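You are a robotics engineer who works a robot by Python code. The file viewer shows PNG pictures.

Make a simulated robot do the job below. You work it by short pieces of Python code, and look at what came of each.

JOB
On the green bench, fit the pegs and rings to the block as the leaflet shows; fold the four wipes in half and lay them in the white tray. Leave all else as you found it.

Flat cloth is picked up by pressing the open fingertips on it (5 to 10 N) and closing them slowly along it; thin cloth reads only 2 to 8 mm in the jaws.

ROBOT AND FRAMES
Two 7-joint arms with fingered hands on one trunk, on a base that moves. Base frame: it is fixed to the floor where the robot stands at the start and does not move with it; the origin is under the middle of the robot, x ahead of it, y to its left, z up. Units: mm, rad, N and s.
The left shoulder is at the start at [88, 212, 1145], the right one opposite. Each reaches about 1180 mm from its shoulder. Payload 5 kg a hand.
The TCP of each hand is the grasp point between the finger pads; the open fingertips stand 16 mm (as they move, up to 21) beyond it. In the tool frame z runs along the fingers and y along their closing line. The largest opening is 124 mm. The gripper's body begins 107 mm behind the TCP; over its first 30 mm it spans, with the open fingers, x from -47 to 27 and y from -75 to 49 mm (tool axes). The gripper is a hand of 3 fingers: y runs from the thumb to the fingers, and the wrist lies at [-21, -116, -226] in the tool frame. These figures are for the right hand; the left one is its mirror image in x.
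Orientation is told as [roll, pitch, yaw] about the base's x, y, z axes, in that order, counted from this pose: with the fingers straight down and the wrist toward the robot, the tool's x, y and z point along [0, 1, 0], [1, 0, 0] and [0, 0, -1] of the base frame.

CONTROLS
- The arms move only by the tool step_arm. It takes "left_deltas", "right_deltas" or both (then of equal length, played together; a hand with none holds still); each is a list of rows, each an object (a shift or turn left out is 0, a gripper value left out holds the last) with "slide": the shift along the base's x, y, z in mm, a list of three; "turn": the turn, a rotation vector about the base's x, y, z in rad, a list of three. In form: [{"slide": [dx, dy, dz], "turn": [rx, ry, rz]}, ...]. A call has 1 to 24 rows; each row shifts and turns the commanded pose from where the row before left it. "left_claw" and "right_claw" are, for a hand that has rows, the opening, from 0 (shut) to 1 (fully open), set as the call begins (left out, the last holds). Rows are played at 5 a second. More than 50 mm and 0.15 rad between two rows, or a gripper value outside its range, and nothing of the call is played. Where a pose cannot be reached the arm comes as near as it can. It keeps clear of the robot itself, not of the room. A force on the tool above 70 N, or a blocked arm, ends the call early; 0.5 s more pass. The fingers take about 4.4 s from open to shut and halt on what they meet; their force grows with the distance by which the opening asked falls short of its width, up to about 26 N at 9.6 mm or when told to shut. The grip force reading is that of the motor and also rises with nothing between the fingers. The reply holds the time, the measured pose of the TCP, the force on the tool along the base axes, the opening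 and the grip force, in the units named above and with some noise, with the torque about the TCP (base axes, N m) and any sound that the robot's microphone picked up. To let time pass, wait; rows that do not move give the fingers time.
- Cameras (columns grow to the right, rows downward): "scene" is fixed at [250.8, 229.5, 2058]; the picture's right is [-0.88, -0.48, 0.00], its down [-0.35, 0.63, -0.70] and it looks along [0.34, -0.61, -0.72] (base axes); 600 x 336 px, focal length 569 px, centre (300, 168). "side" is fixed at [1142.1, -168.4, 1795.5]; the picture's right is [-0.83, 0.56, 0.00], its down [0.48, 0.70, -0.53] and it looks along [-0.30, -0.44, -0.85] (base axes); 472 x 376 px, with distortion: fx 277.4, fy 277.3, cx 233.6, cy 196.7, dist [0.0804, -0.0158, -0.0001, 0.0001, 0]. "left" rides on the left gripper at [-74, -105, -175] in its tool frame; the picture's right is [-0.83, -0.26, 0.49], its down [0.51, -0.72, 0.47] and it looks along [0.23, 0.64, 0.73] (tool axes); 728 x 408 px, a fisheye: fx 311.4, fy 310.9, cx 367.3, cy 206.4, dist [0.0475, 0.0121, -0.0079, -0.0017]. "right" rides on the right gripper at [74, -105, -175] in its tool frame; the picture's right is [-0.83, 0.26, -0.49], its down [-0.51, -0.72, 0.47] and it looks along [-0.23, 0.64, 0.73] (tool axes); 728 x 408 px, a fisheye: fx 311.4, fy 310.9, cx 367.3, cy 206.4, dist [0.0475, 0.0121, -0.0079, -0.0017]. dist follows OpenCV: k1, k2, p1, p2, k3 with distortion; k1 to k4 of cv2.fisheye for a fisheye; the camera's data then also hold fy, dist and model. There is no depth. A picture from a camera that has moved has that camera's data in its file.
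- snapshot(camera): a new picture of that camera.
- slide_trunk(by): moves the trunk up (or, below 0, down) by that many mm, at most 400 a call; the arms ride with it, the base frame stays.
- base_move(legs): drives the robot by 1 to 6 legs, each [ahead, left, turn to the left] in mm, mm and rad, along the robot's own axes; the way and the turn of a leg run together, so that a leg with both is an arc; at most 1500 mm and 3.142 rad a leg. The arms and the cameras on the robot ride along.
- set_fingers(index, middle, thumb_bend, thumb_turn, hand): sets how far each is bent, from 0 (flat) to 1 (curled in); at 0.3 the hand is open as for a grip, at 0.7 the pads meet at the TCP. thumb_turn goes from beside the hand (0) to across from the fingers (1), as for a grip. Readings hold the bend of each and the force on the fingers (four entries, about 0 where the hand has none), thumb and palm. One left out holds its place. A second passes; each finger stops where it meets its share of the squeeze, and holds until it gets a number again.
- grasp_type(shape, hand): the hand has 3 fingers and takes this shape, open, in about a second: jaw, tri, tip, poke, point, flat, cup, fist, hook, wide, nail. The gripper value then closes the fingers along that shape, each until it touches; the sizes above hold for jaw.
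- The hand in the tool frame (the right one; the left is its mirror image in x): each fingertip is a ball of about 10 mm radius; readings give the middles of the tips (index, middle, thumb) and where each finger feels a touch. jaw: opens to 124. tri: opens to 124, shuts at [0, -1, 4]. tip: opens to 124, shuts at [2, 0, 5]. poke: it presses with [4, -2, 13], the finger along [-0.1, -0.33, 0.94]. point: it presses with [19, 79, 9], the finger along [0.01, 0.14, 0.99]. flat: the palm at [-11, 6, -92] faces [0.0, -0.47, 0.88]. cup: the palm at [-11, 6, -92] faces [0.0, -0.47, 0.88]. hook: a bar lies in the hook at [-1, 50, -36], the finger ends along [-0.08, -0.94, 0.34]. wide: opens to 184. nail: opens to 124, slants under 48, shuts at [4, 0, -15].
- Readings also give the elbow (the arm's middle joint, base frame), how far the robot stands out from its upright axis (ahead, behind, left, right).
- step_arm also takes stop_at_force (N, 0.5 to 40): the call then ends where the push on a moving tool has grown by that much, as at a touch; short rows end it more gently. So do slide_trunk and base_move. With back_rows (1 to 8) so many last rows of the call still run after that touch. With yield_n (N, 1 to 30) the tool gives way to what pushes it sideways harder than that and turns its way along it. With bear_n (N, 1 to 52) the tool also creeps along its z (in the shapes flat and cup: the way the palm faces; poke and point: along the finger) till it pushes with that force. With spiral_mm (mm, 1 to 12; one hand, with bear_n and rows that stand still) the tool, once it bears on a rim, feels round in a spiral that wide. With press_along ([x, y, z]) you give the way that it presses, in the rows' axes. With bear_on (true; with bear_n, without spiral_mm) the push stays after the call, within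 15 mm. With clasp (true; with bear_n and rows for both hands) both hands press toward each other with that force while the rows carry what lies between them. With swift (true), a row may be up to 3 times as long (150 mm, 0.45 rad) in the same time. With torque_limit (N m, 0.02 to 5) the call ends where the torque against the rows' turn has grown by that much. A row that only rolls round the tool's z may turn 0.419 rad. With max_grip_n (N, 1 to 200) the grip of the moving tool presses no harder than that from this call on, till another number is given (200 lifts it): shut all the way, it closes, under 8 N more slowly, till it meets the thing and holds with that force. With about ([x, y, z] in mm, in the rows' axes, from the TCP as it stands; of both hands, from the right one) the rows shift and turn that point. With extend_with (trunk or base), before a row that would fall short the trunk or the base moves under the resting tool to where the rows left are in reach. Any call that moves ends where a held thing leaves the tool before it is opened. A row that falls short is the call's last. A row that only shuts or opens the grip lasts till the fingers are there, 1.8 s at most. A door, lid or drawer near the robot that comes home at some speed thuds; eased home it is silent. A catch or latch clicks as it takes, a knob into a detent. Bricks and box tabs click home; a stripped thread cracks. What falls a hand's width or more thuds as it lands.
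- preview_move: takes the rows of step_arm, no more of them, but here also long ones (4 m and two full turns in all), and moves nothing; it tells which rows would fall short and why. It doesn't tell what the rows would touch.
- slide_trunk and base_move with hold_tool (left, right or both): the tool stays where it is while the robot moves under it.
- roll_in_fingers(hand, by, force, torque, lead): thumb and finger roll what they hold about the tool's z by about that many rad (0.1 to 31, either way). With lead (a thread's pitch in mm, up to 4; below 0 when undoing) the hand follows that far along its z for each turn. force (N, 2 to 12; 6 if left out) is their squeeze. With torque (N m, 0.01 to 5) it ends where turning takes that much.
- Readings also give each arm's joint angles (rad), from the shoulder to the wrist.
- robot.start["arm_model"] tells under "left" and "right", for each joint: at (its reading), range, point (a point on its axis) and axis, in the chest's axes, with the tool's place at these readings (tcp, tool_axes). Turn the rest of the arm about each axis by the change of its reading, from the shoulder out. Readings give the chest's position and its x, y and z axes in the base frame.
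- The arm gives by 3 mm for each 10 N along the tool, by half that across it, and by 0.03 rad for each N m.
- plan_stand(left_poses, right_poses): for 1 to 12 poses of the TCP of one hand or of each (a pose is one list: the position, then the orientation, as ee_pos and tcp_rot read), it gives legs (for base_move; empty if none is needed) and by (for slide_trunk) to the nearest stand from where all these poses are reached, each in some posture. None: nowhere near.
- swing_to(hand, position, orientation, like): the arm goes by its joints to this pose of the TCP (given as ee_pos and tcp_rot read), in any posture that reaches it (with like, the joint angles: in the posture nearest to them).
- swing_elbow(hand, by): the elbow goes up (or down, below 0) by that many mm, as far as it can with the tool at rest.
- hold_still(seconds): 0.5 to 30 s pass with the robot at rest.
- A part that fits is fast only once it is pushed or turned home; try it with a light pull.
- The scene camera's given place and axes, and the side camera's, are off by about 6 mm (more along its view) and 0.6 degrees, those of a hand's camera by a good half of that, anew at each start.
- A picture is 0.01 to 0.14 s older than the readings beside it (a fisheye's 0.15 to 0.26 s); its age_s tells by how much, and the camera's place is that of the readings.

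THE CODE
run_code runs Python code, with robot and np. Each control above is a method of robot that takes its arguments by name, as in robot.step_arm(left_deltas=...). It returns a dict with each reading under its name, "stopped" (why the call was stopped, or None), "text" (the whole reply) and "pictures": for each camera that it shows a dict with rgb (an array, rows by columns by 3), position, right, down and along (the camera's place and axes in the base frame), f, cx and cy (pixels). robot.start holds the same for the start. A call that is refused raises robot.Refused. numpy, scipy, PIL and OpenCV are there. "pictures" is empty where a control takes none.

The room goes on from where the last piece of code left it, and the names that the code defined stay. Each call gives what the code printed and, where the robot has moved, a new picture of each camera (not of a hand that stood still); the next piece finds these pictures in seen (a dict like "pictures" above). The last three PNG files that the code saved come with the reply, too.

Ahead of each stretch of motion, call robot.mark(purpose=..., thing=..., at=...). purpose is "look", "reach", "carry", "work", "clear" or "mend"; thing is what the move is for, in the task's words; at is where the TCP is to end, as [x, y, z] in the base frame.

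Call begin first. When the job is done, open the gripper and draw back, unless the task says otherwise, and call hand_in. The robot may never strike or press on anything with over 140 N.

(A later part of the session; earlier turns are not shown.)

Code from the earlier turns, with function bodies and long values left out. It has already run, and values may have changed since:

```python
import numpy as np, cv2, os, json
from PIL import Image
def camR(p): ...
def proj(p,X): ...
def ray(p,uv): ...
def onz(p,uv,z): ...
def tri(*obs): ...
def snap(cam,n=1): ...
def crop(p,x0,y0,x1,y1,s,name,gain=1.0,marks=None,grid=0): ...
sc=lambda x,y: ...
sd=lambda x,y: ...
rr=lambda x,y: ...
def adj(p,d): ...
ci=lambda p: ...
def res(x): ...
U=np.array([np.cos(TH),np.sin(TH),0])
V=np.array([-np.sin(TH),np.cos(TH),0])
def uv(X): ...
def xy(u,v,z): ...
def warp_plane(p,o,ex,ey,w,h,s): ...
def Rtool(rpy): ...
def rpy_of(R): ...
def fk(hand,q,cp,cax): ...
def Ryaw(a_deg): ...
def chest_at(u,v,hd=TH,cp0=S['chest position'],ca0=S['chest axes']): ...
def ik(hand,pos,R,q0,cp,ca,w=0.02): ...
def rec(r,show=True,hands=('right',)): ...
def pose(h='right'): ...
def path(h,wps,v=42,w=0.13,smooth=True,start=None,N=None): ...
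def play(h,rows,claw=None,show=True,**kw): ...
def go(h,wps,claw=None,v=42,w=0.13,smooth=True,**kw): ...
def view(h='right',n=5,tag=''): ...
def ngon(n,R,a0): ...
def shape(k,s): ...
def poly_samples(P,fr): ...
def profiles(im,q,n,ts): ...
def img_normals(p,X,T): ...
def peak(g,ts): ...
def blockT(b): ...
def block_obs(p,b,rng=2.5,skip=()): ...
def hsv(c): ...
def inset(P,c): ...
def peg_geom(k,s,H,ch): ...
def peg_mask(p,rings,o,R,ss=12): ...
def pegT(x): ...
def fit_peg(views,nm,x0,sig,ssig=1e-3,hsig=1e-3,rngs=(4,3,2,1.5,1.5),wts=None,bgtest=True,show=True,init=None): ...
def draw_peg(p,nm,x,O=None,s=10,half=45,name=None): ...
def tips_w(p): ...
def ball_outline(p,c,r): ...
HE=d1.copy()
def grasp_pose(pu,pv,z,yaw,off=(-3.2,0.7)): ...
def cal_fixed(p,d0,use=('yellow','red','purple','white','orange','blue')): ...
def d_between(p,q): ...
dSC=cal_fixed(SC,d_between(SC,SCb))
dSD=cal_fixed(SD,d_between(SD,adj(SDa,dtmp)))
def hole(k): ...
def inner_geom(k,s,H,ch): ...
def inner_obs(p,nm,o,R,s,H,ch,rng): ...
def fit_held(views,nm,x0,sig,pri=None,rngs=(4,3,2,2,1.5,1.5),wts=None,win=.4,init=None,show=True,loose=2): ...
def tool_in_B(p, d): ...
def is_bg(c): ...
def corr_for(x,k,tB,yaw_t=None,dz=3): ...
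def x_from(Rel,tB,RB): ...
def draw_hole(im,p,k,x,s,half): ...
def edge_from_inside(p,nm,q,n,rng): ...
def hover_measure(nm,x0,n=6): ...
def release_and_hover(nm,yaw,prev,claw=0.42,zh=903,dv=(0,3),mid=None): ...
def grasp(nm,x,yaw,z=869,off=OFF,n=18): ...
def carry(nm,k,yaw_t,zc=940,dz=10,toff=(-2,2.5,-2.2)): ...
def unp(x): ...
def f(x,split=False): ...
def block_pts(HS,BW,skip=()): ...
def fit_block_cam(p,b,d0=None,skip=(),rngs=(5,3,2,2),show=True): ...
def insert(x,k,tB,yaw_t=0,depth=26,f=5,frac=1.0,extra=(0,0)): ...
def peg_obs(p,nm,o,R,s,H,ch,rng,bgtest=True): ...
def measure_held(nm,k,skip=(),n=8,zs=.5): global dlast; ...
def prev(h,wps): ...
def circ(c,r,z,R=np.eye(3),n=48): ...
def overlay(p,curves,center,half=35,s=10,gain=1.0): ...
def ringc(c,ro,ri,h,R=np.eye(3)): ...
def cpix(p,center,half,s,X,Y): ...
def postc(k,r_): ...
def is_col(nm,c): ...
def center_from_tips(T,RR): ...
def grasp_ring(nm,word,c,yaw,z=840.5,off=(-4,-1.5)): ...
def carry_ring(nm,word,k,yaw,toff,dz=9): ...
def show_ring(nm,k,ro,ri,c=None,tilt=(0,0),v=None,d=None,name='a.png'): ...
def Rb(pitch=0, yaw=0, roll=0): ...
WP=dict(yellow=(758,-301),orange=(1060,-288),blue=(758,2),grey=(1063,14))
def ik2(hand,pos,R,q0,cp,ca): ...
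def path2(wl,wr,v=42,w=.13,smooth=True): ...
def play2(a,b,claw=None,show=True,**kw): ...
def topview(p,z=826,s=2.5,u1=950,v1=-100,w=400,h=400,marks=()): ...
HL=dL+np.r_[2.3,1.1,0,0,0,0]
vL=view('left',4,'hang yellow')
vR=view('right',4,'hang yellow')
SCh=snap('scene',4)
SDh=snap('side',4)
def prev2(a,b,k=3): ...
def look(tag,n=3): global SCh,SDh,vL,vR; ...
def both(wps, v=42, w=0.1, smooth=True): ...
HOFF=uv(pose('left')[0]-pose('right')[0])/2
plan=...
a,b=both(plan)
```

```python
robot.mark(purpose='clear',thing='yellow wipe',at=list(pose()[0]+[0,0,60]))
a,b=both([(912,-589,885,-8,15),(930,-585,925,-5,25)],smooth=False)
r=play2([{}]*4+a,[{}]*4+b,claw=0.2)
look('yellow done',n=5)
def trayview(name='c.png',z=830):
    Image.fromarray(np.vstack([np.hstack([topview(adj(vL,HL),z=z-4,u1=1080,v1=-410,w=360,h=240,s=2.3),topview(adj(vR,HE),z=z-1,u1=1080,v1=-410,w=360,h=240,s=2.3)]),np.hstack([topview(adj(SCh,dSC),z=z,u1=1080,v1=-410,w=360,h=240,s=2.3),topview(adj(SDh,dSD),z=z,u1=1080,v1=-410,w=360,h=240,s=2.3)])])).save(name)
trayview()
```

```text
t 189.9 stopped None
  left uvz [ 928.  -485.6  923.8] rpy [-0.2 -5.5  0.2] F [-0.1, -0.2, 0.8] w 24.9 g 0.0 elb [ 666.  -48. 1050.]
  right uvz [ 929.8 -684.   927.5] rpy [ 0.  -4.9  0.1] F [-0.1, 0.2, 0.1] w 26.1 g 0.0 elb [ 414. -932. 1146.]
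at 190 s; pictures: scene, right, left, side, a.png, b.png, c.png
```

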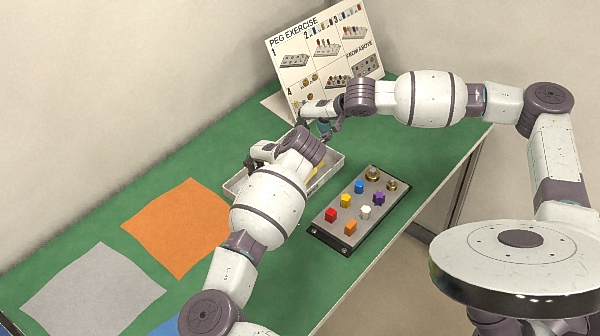

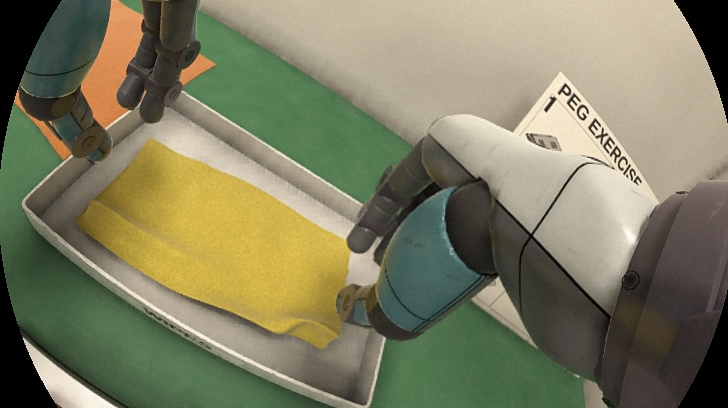

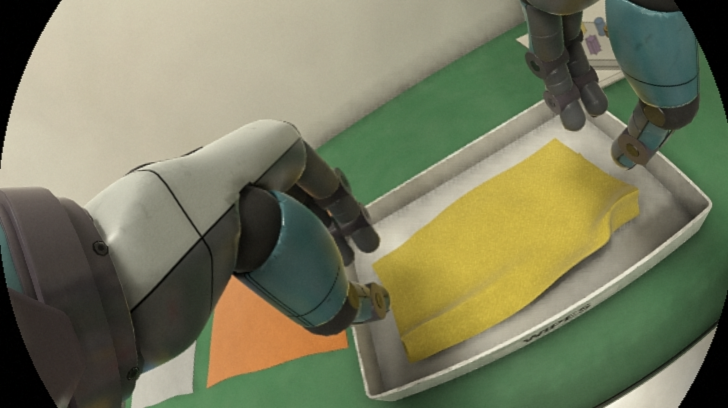

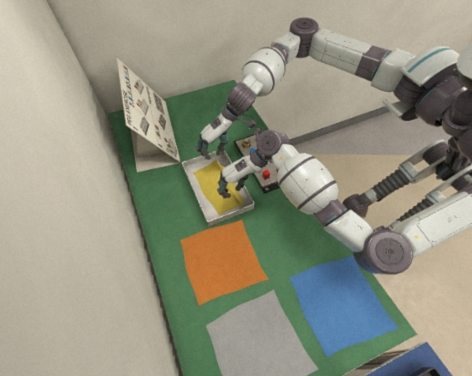

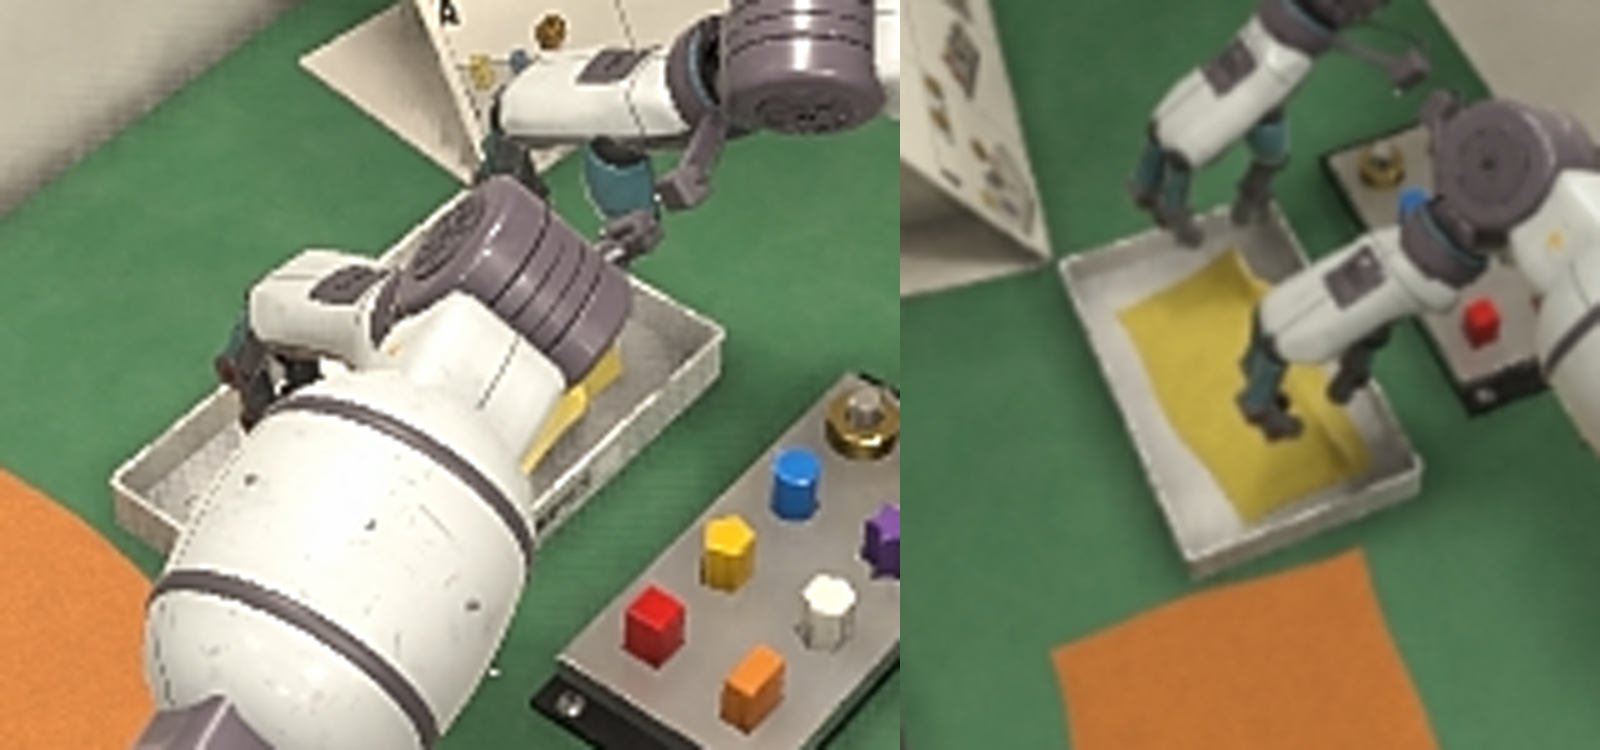

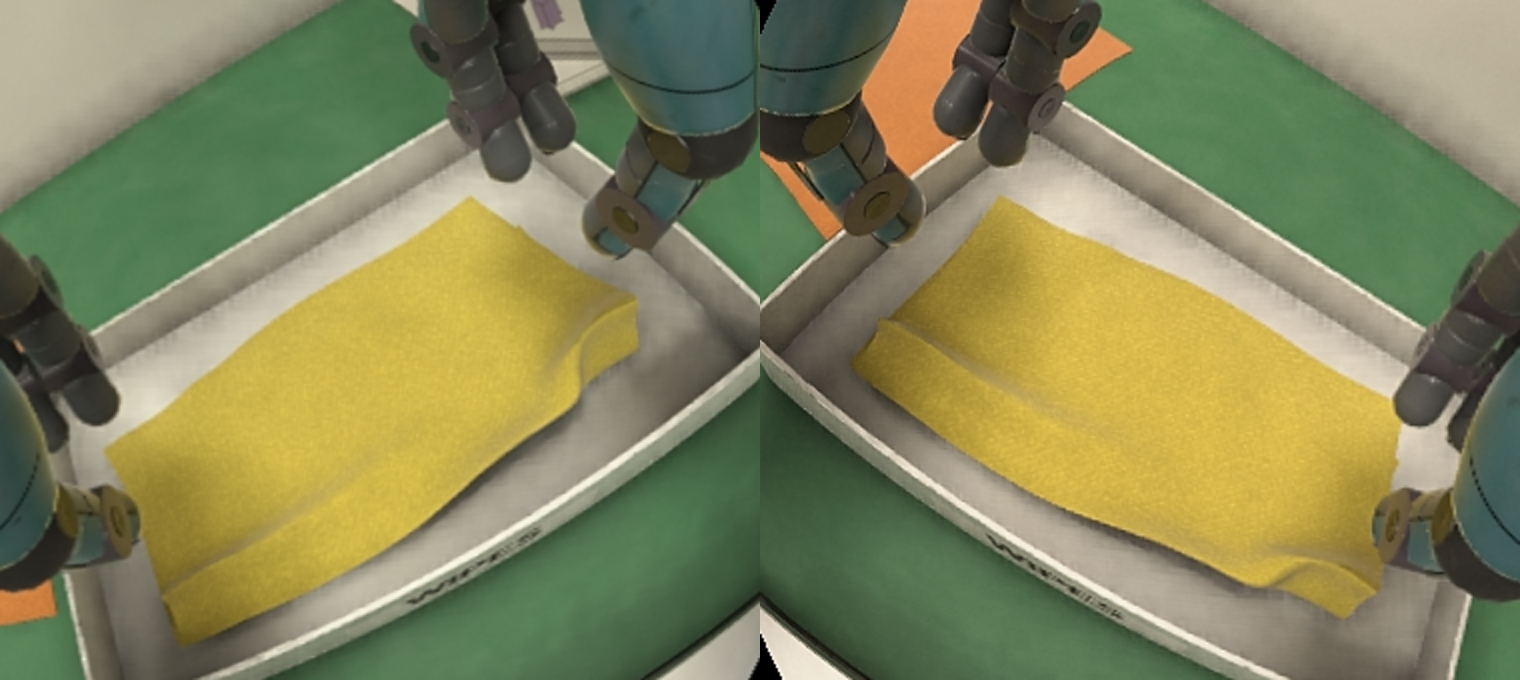

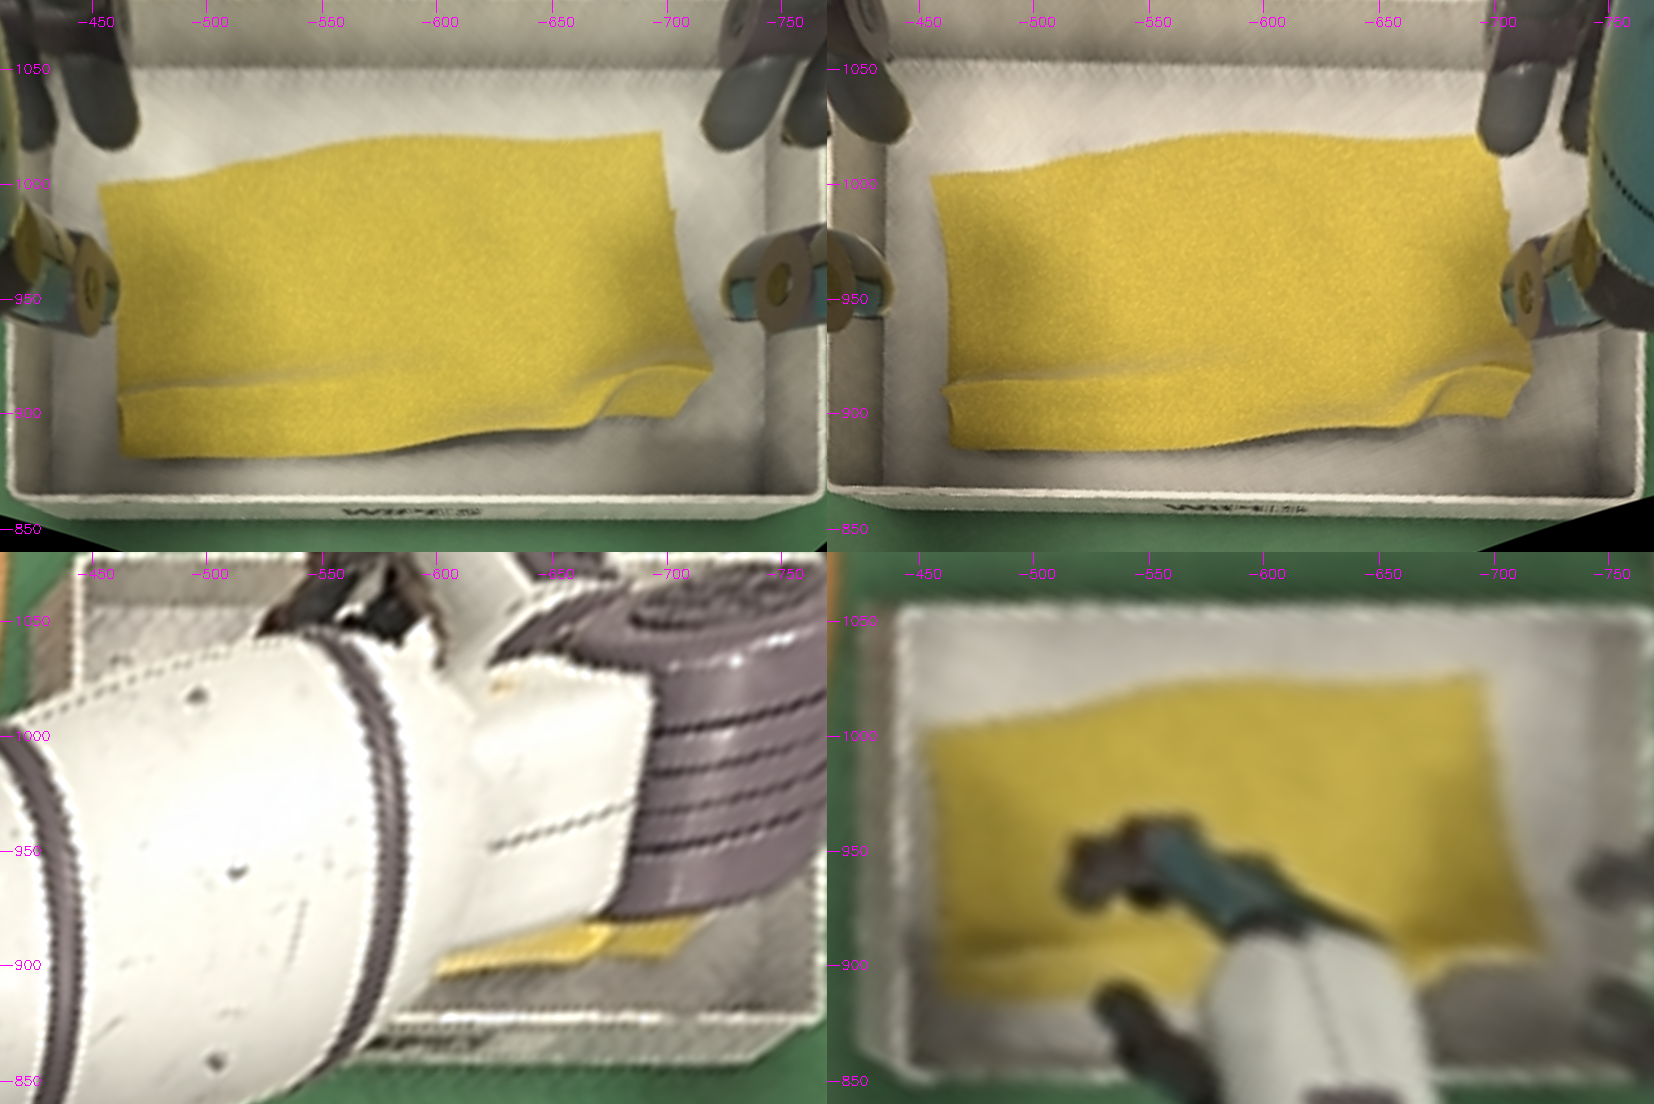

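```python
robot.mark(purpose='work',thing='yellow wipe',at=list(xy(903,-692,850)))
r=go('right',[(xy(966,-692,880),Rb(0),28),(xy(964,-692,860),Rb(0),16)])
r=go('right',[(xy(952,-692,851),Rb(0)),(xy(903,-692,850),Rb(0))],v=9,smooth=False,stop_at_force=4)
robot.mark(purpose='clear',thing='yellow wipe',at=list(xy(915,-688,925)))
r=go('right',[(xy(905,-692,875),Rb(0),18),(xy(925,-686,927),Rb(0),30)])
look('yellow smoothed',n=5); trayview()
```

```text
t 191.4 stopped None
  right uvz [ 965.2 -692.6  859.2] rpy [ 0.   0.1 -0.1] F [0.0, -0.5, 0.3] w 26.1 g 0.1 elb [ 455. -909. 1130.]
t 194.5 stopped None
  right uvz [ 902.4 -691.8  850.4] rpy [-0.1  0.  -0.2] F [0.1, 0.1, 0.2] w 26.1 g 0.0 elb [ 408. -934. 1130.]
t 196.2 stopped None
  right uvz [ 924.6 -686.1  926. ] rpy [ 0.   0.1 -0.1] F [-0.1, 0.4, 0.2] w 26.1 g 0.1 elb [ 424. -926. 1154.]
at 196 s; pictures: scene, right, side, a.png, b.png, c.png
```

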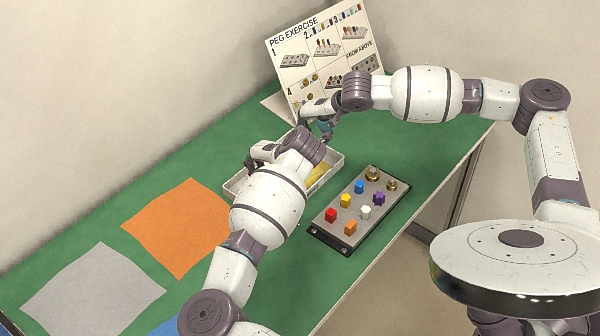

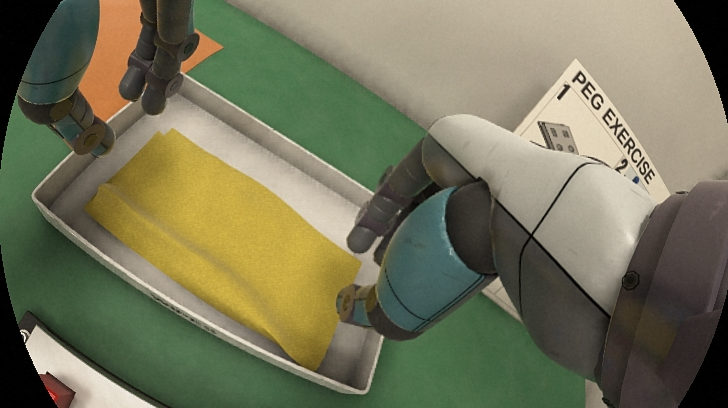

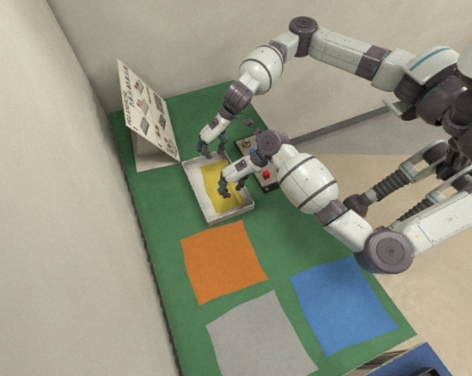

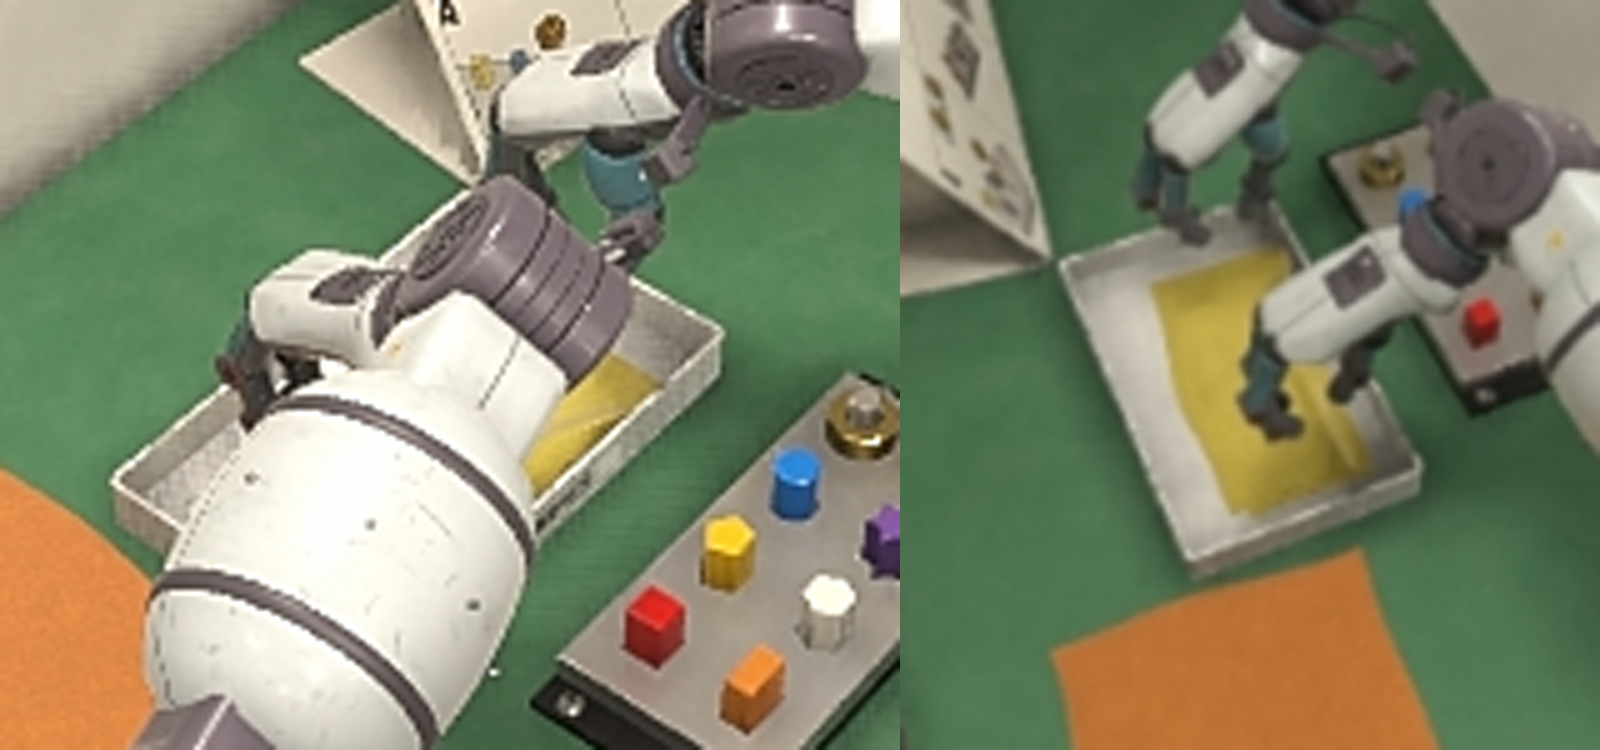

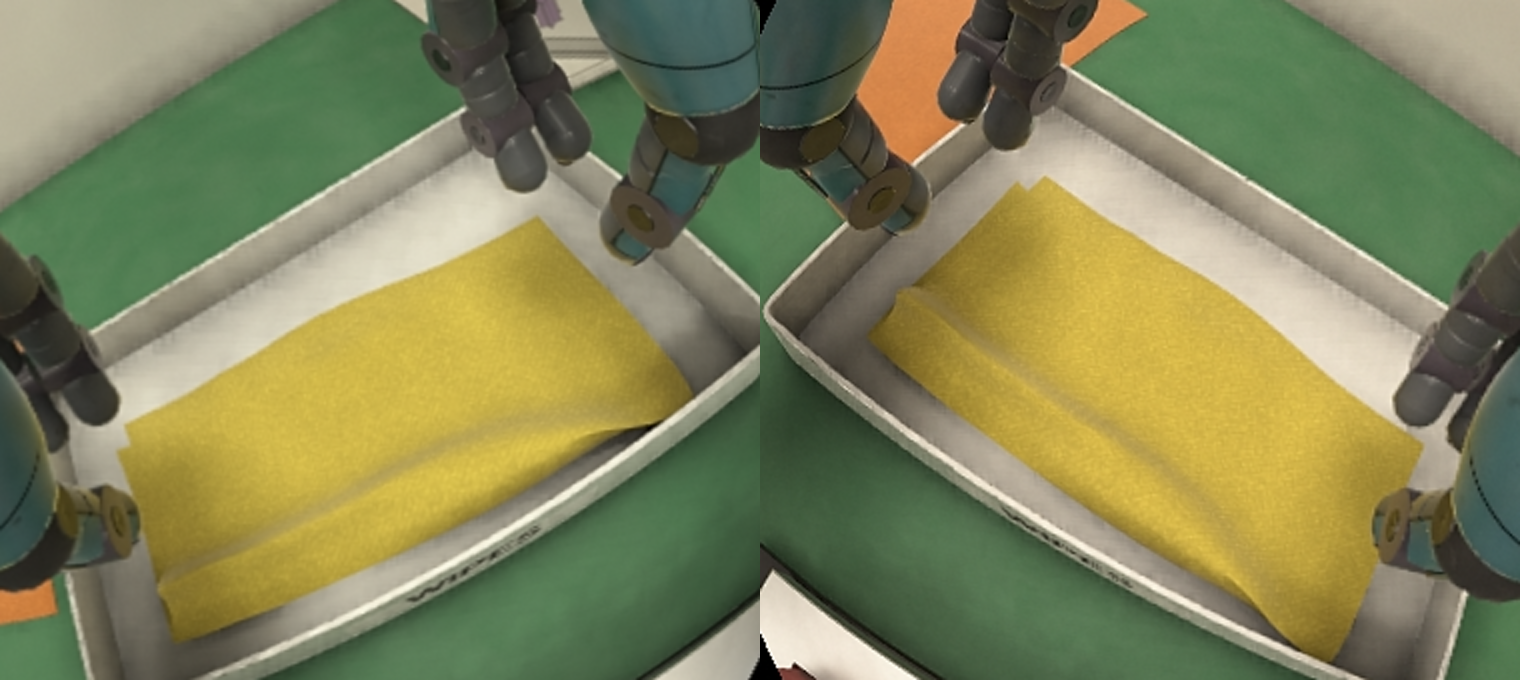

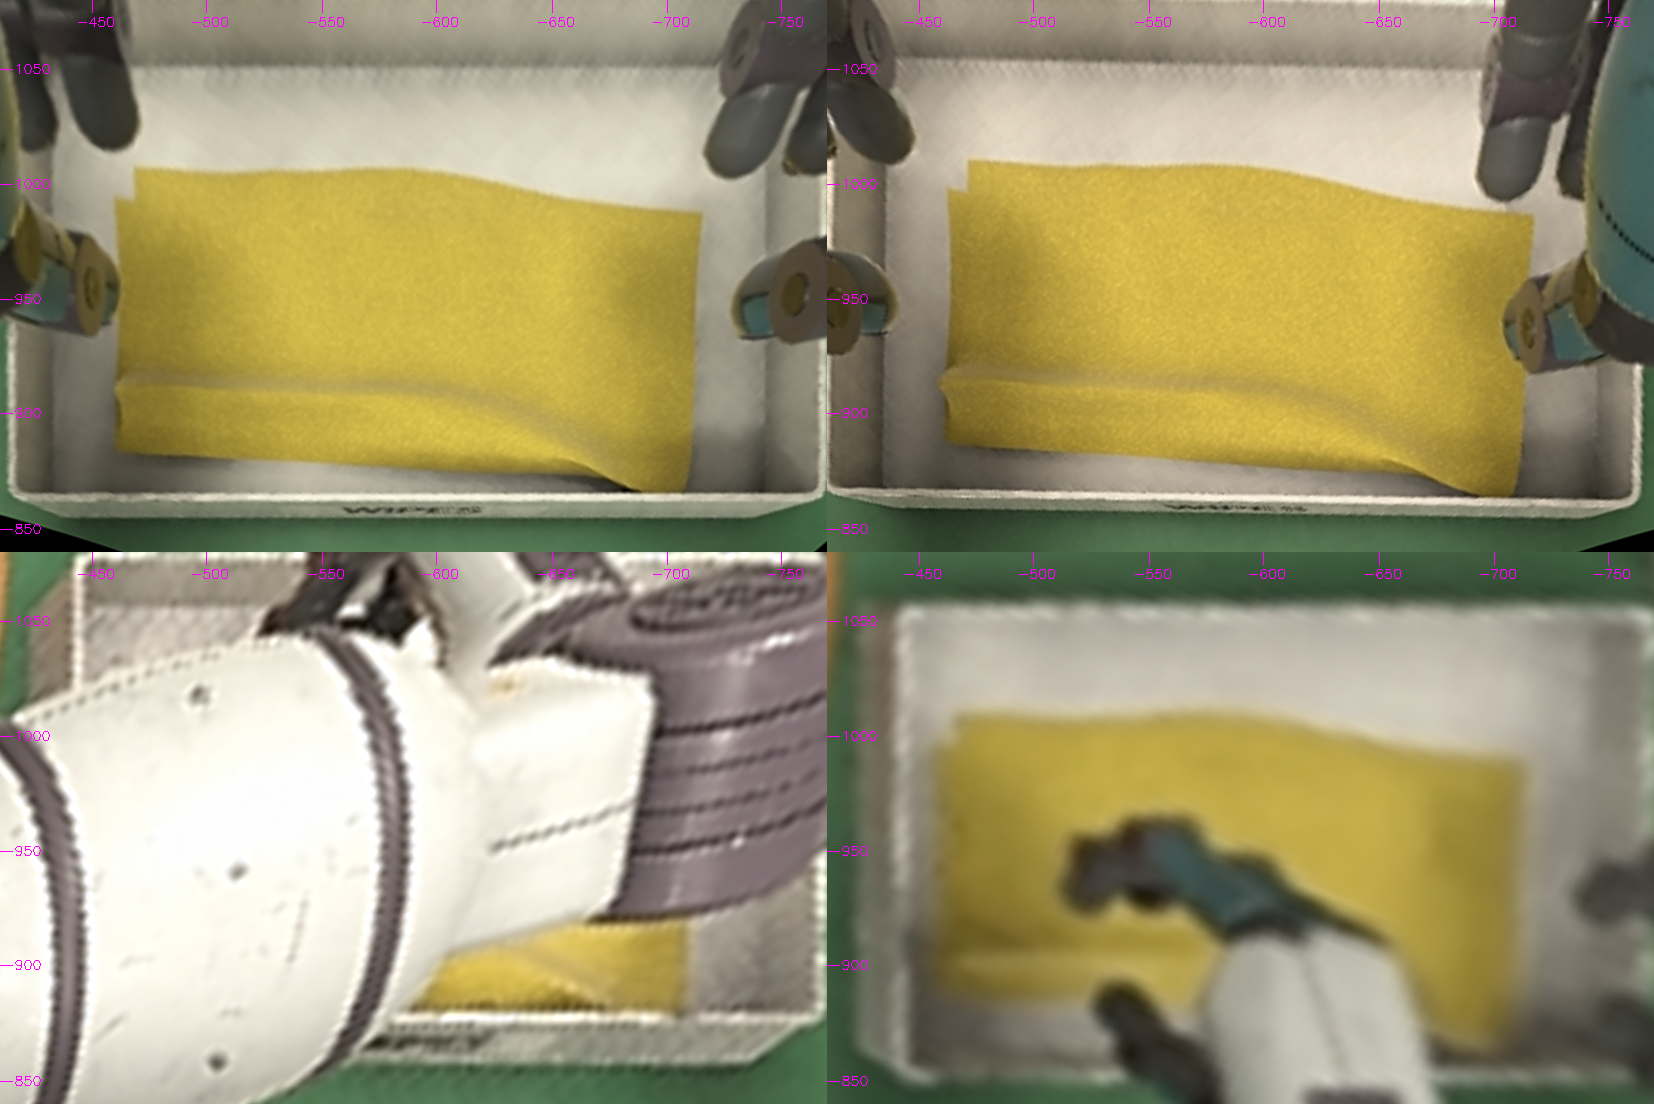

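```python
def hover2(word,L,Rr,yaw,via=None,z=885,claw=0.28):
    robot.mark(purpose='reach',thing=word,at=list(xy(*Rr,842)))
    wl=[];wr=[]
    pl,pr=uv(pose('left')[0]),uv(pose('right')[0])
    for f,zz in ((.75,922),(1,905),(1,z)):
        wl.append((xy(*(pl[:2]+(np.array(L)-pl[:2])*f),zz-3),Rb(0,yaw))); wr.append((xy(*(pr[:2]+(np.array(Rr)-pr[:2])*f),zz),Rb(0,yaw)))
    a,b=path2(wl,wr); prev2(a,b); return play2(a,b,claw=claw)
def outline(p,nm,z):
    # colour outline of a wipe on the bench plane
    u0,v0=WP[nm]; s=2; im=warp_plane(p,xy(u0+170,v0+170,z),-V,-U,340,340,s); h,sa,va=hsv(im.reshape(-1,3).astype(float)).T
    m={'orange':(h>12)&(h<40)&(sa>.45),'blue':(h>195)&(h<230)&(sa>.3),'grey':(sa<.2)&(va>.4)}[nm].reshape(im.shape[:2])
    return im,m
def hover_look(nm,tag):
    global vL,vR
    vL=view('left',4,tag); vR=view('right',4,tag); u0,v0=WP[nm]
    ms=[uv(pose(h)[0])[:2] for h in('left','right')]
    Image.fromarray(np.hstack([topview(adj(vL,HL),z=821.5,s=2.5,u1=u0+160,v1=v0+160,w=320,h=320,marks=ms[:1]),topview(adj(vR,HE),z=825.5,s=2.5,u1=u0+160,v1=v0+160,w=320,h=320,marks=ms[1:])])).save('a.png')
r=hover2('orange wipe',(1060,-177),(1049,-402),-3)
hover_look('orange','hover orange')
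```

```text
11 every row is in reach
left fingertips at the last pose, as now bent (base frame): [[1026.0, -389.0, 877.0], [1032.0, -366.0, 877.0], [984.0, -370.0, 878.0]]
right fingertips at the last pose, as now bent (base frame): [[977.0, -592.0, 880.0], [972.0, -615.0, 881.0], [931.0, -589.0, 882.0]]
t 198.8 stopped None
  left uvz [1060.1 -176.9  881.2] rpy [ 0.2  0.1 -2.9] F [0.0, -0.5, 0.5] w 33.0 g 0.2 elb [ 613.  137. 1047.]
  right uvz [1049.7 -402.   885.2] rpy [ 0.1 -0.1 -2.8] F [-0.2, 0.0, 0.1] w 35.1 g 0.1 elb [ 620. -730. 1137.]
at 199 s; pictures: scene, right, left, side, a.png
```

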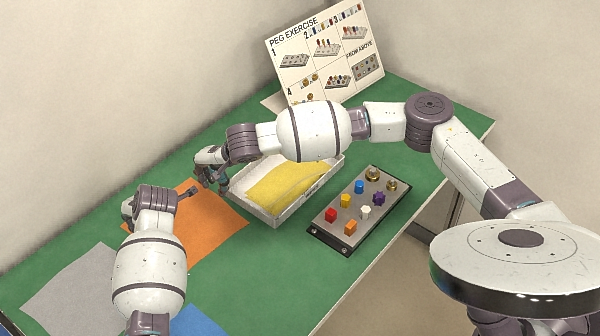

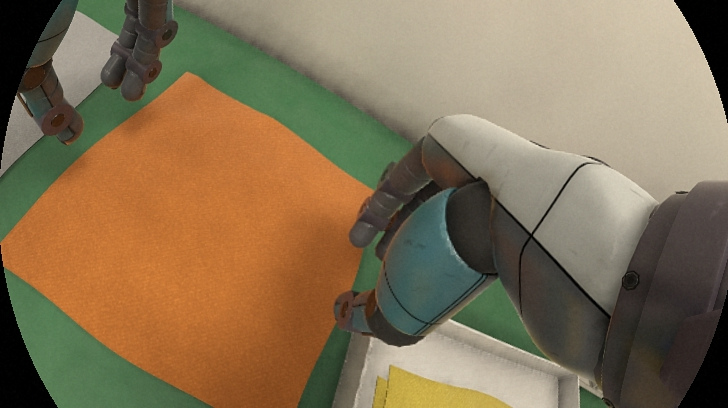

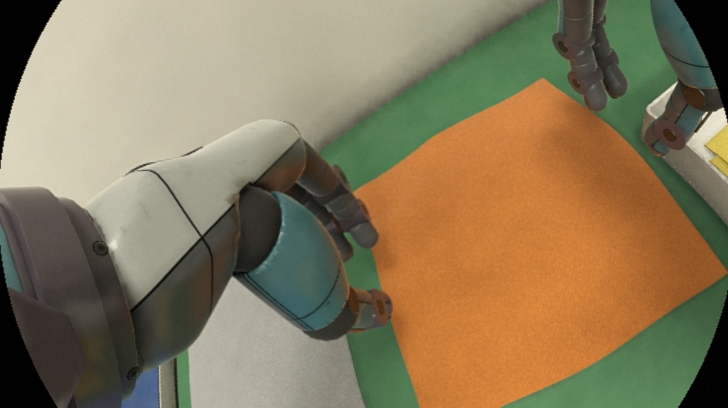

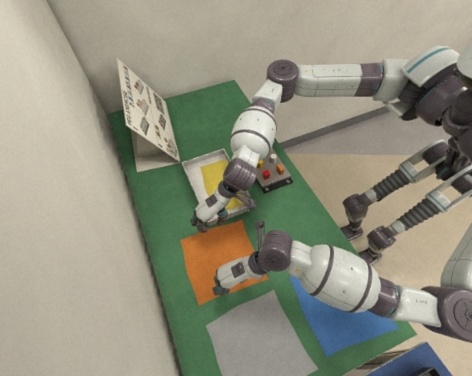

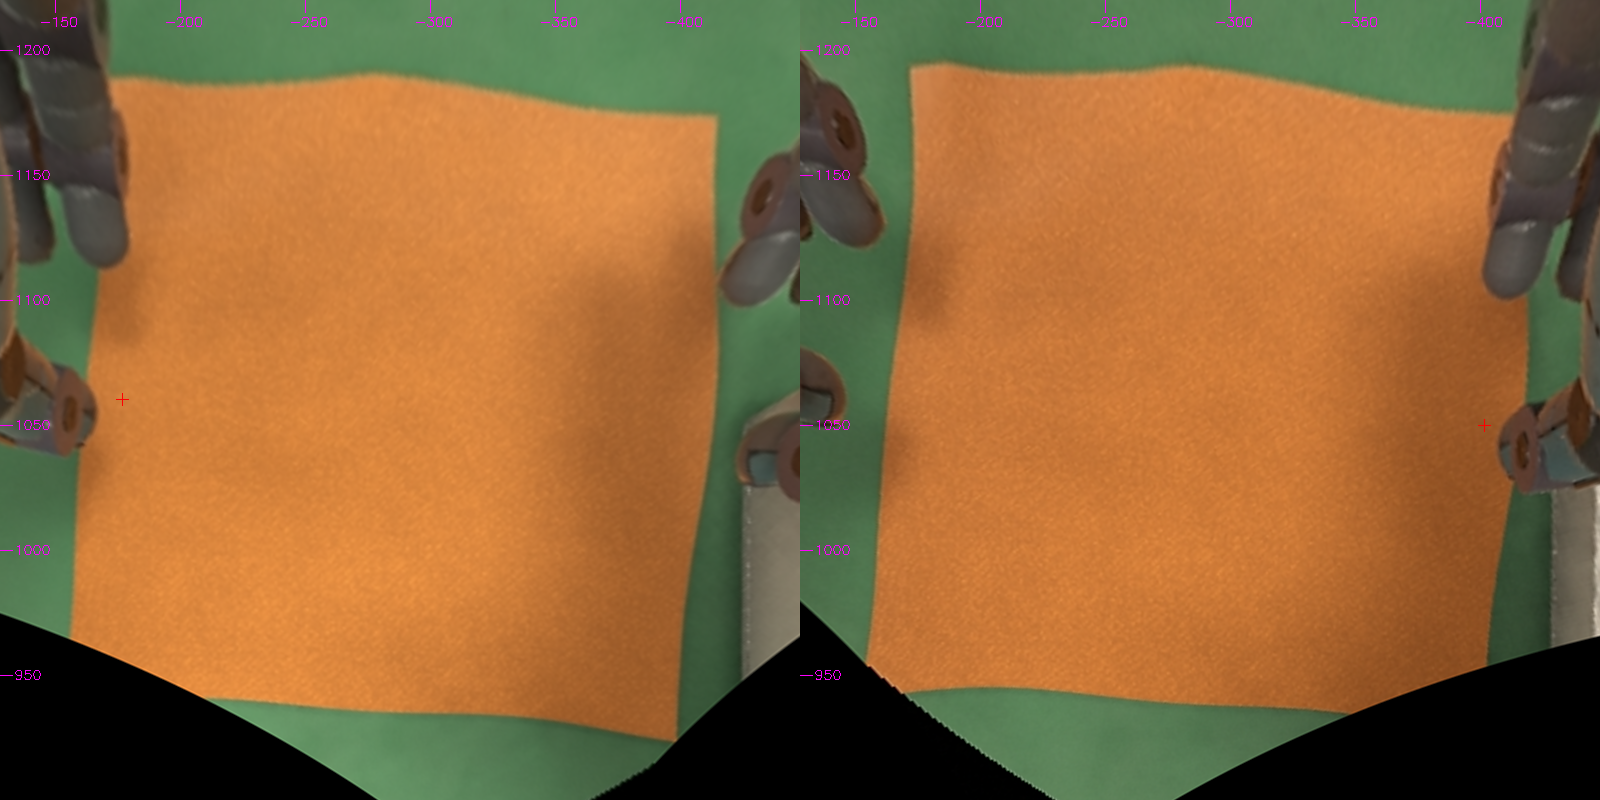

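```python
def pinch2(word,L,Rr,yaw,zl=840,zr=845,f=6):
    robot.mark(purpose='reach',thing=word,at=list(xy(*Rr,841)))
    a,b=path2([(xy(*L,zl+18),Rb(0,yaw)),(xy(*L,zl+6),Rb(0,yaw))],[(xy(*Rr,zr+18),Rb(0,yaw)),(xy(*Rr,zr+6),Rb(0,yaw))],v=16,smooth=False)
    r=play2(a,b,show=False)
    r=play2([{}]*10,[{}]*10,bear_n=f)
    if min(r['left_contact_force'][2],r['right_contact_force'][2])<f-2: r=play2([{}]*5,[{}]*5,bear_n=f)
    print([r[h+'_ft_torque'] for h in('left','right')])
    if min(r['left_contact_force'][2],r['right_contact_force'][2])<f-2: return None
    robot.mark(purpose='work',thing=word,at=list(pose()[0]))
    r=play2([{}]*8,[{}]*8,claw=0.0,bear_n=f,max_grip_n=26)
    for h in('left','right'): print(r[h+'_fingertips'])
    return r
def pinch_look(nm):
    hover_look(nm,'pinch '+nm)
    Image.fromarray(np.vstack([np.hstack([crop(vL,320,200,440,320,6,None,gain=1.3),crop(vL,530,70,650,190,6,None,gain=1.3)]),np.hstack([crop(vR,60,55,180,175,6,None,gain=1.3),crop(vR,290,190,410,310,6,None,gain=1.3)])])).save('b.png')
r=pinch2('orange wipe',(1064.8,-177.5),(1050.5,-398.5),-2.5)
pinch_look('orange')
```

```text
t 202.3 stopped None
  left uvz [1064.5 -177.3  835.7] rpy [ 0.2  0.1 -2.9] F [0.1, 0.5, 6.7] w 35.1 g 0.0 elb [ 610.  130. 1023.]
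  right uvz [1050.  -398.1  841.2] rpy [ 0.1  0.1 -2.4] F [-0.1, -0.4, 5.0] w 34.5 g 0.0 elb [ 621. -725. 1112.]
[[0.11, 0.13, 0.03], [0.08, 0.1, 0.06]]
t 205.8 stopped None
  left uvz [1063.6 -178.5  835.3] rpy [ 0.1  0.  -2.9] F [-1.0, -0.6, 5.7] w 0.0 g 25.8 elb [ 611.  129. 1022.]
  right uvz [1049.4 -397.7  839.4] rpy [ 0.1  0.  -2.4] F [-1.9, 0.2, 6.4] w 0.0 g 26.0 elb [ 621. -725. 1110.]
[[-7.4, -1.9, 3.5], [14.8, -1.6, 1.9], [1.4, -17.6, 2.8]]
[[7.0, 0.1, 3.8], [-15.9, -2.9, 2.8], [-0.5, -12.1, 2.3]]
at 206 s; pictures: scene, right, left, side, a.png, b.png
```

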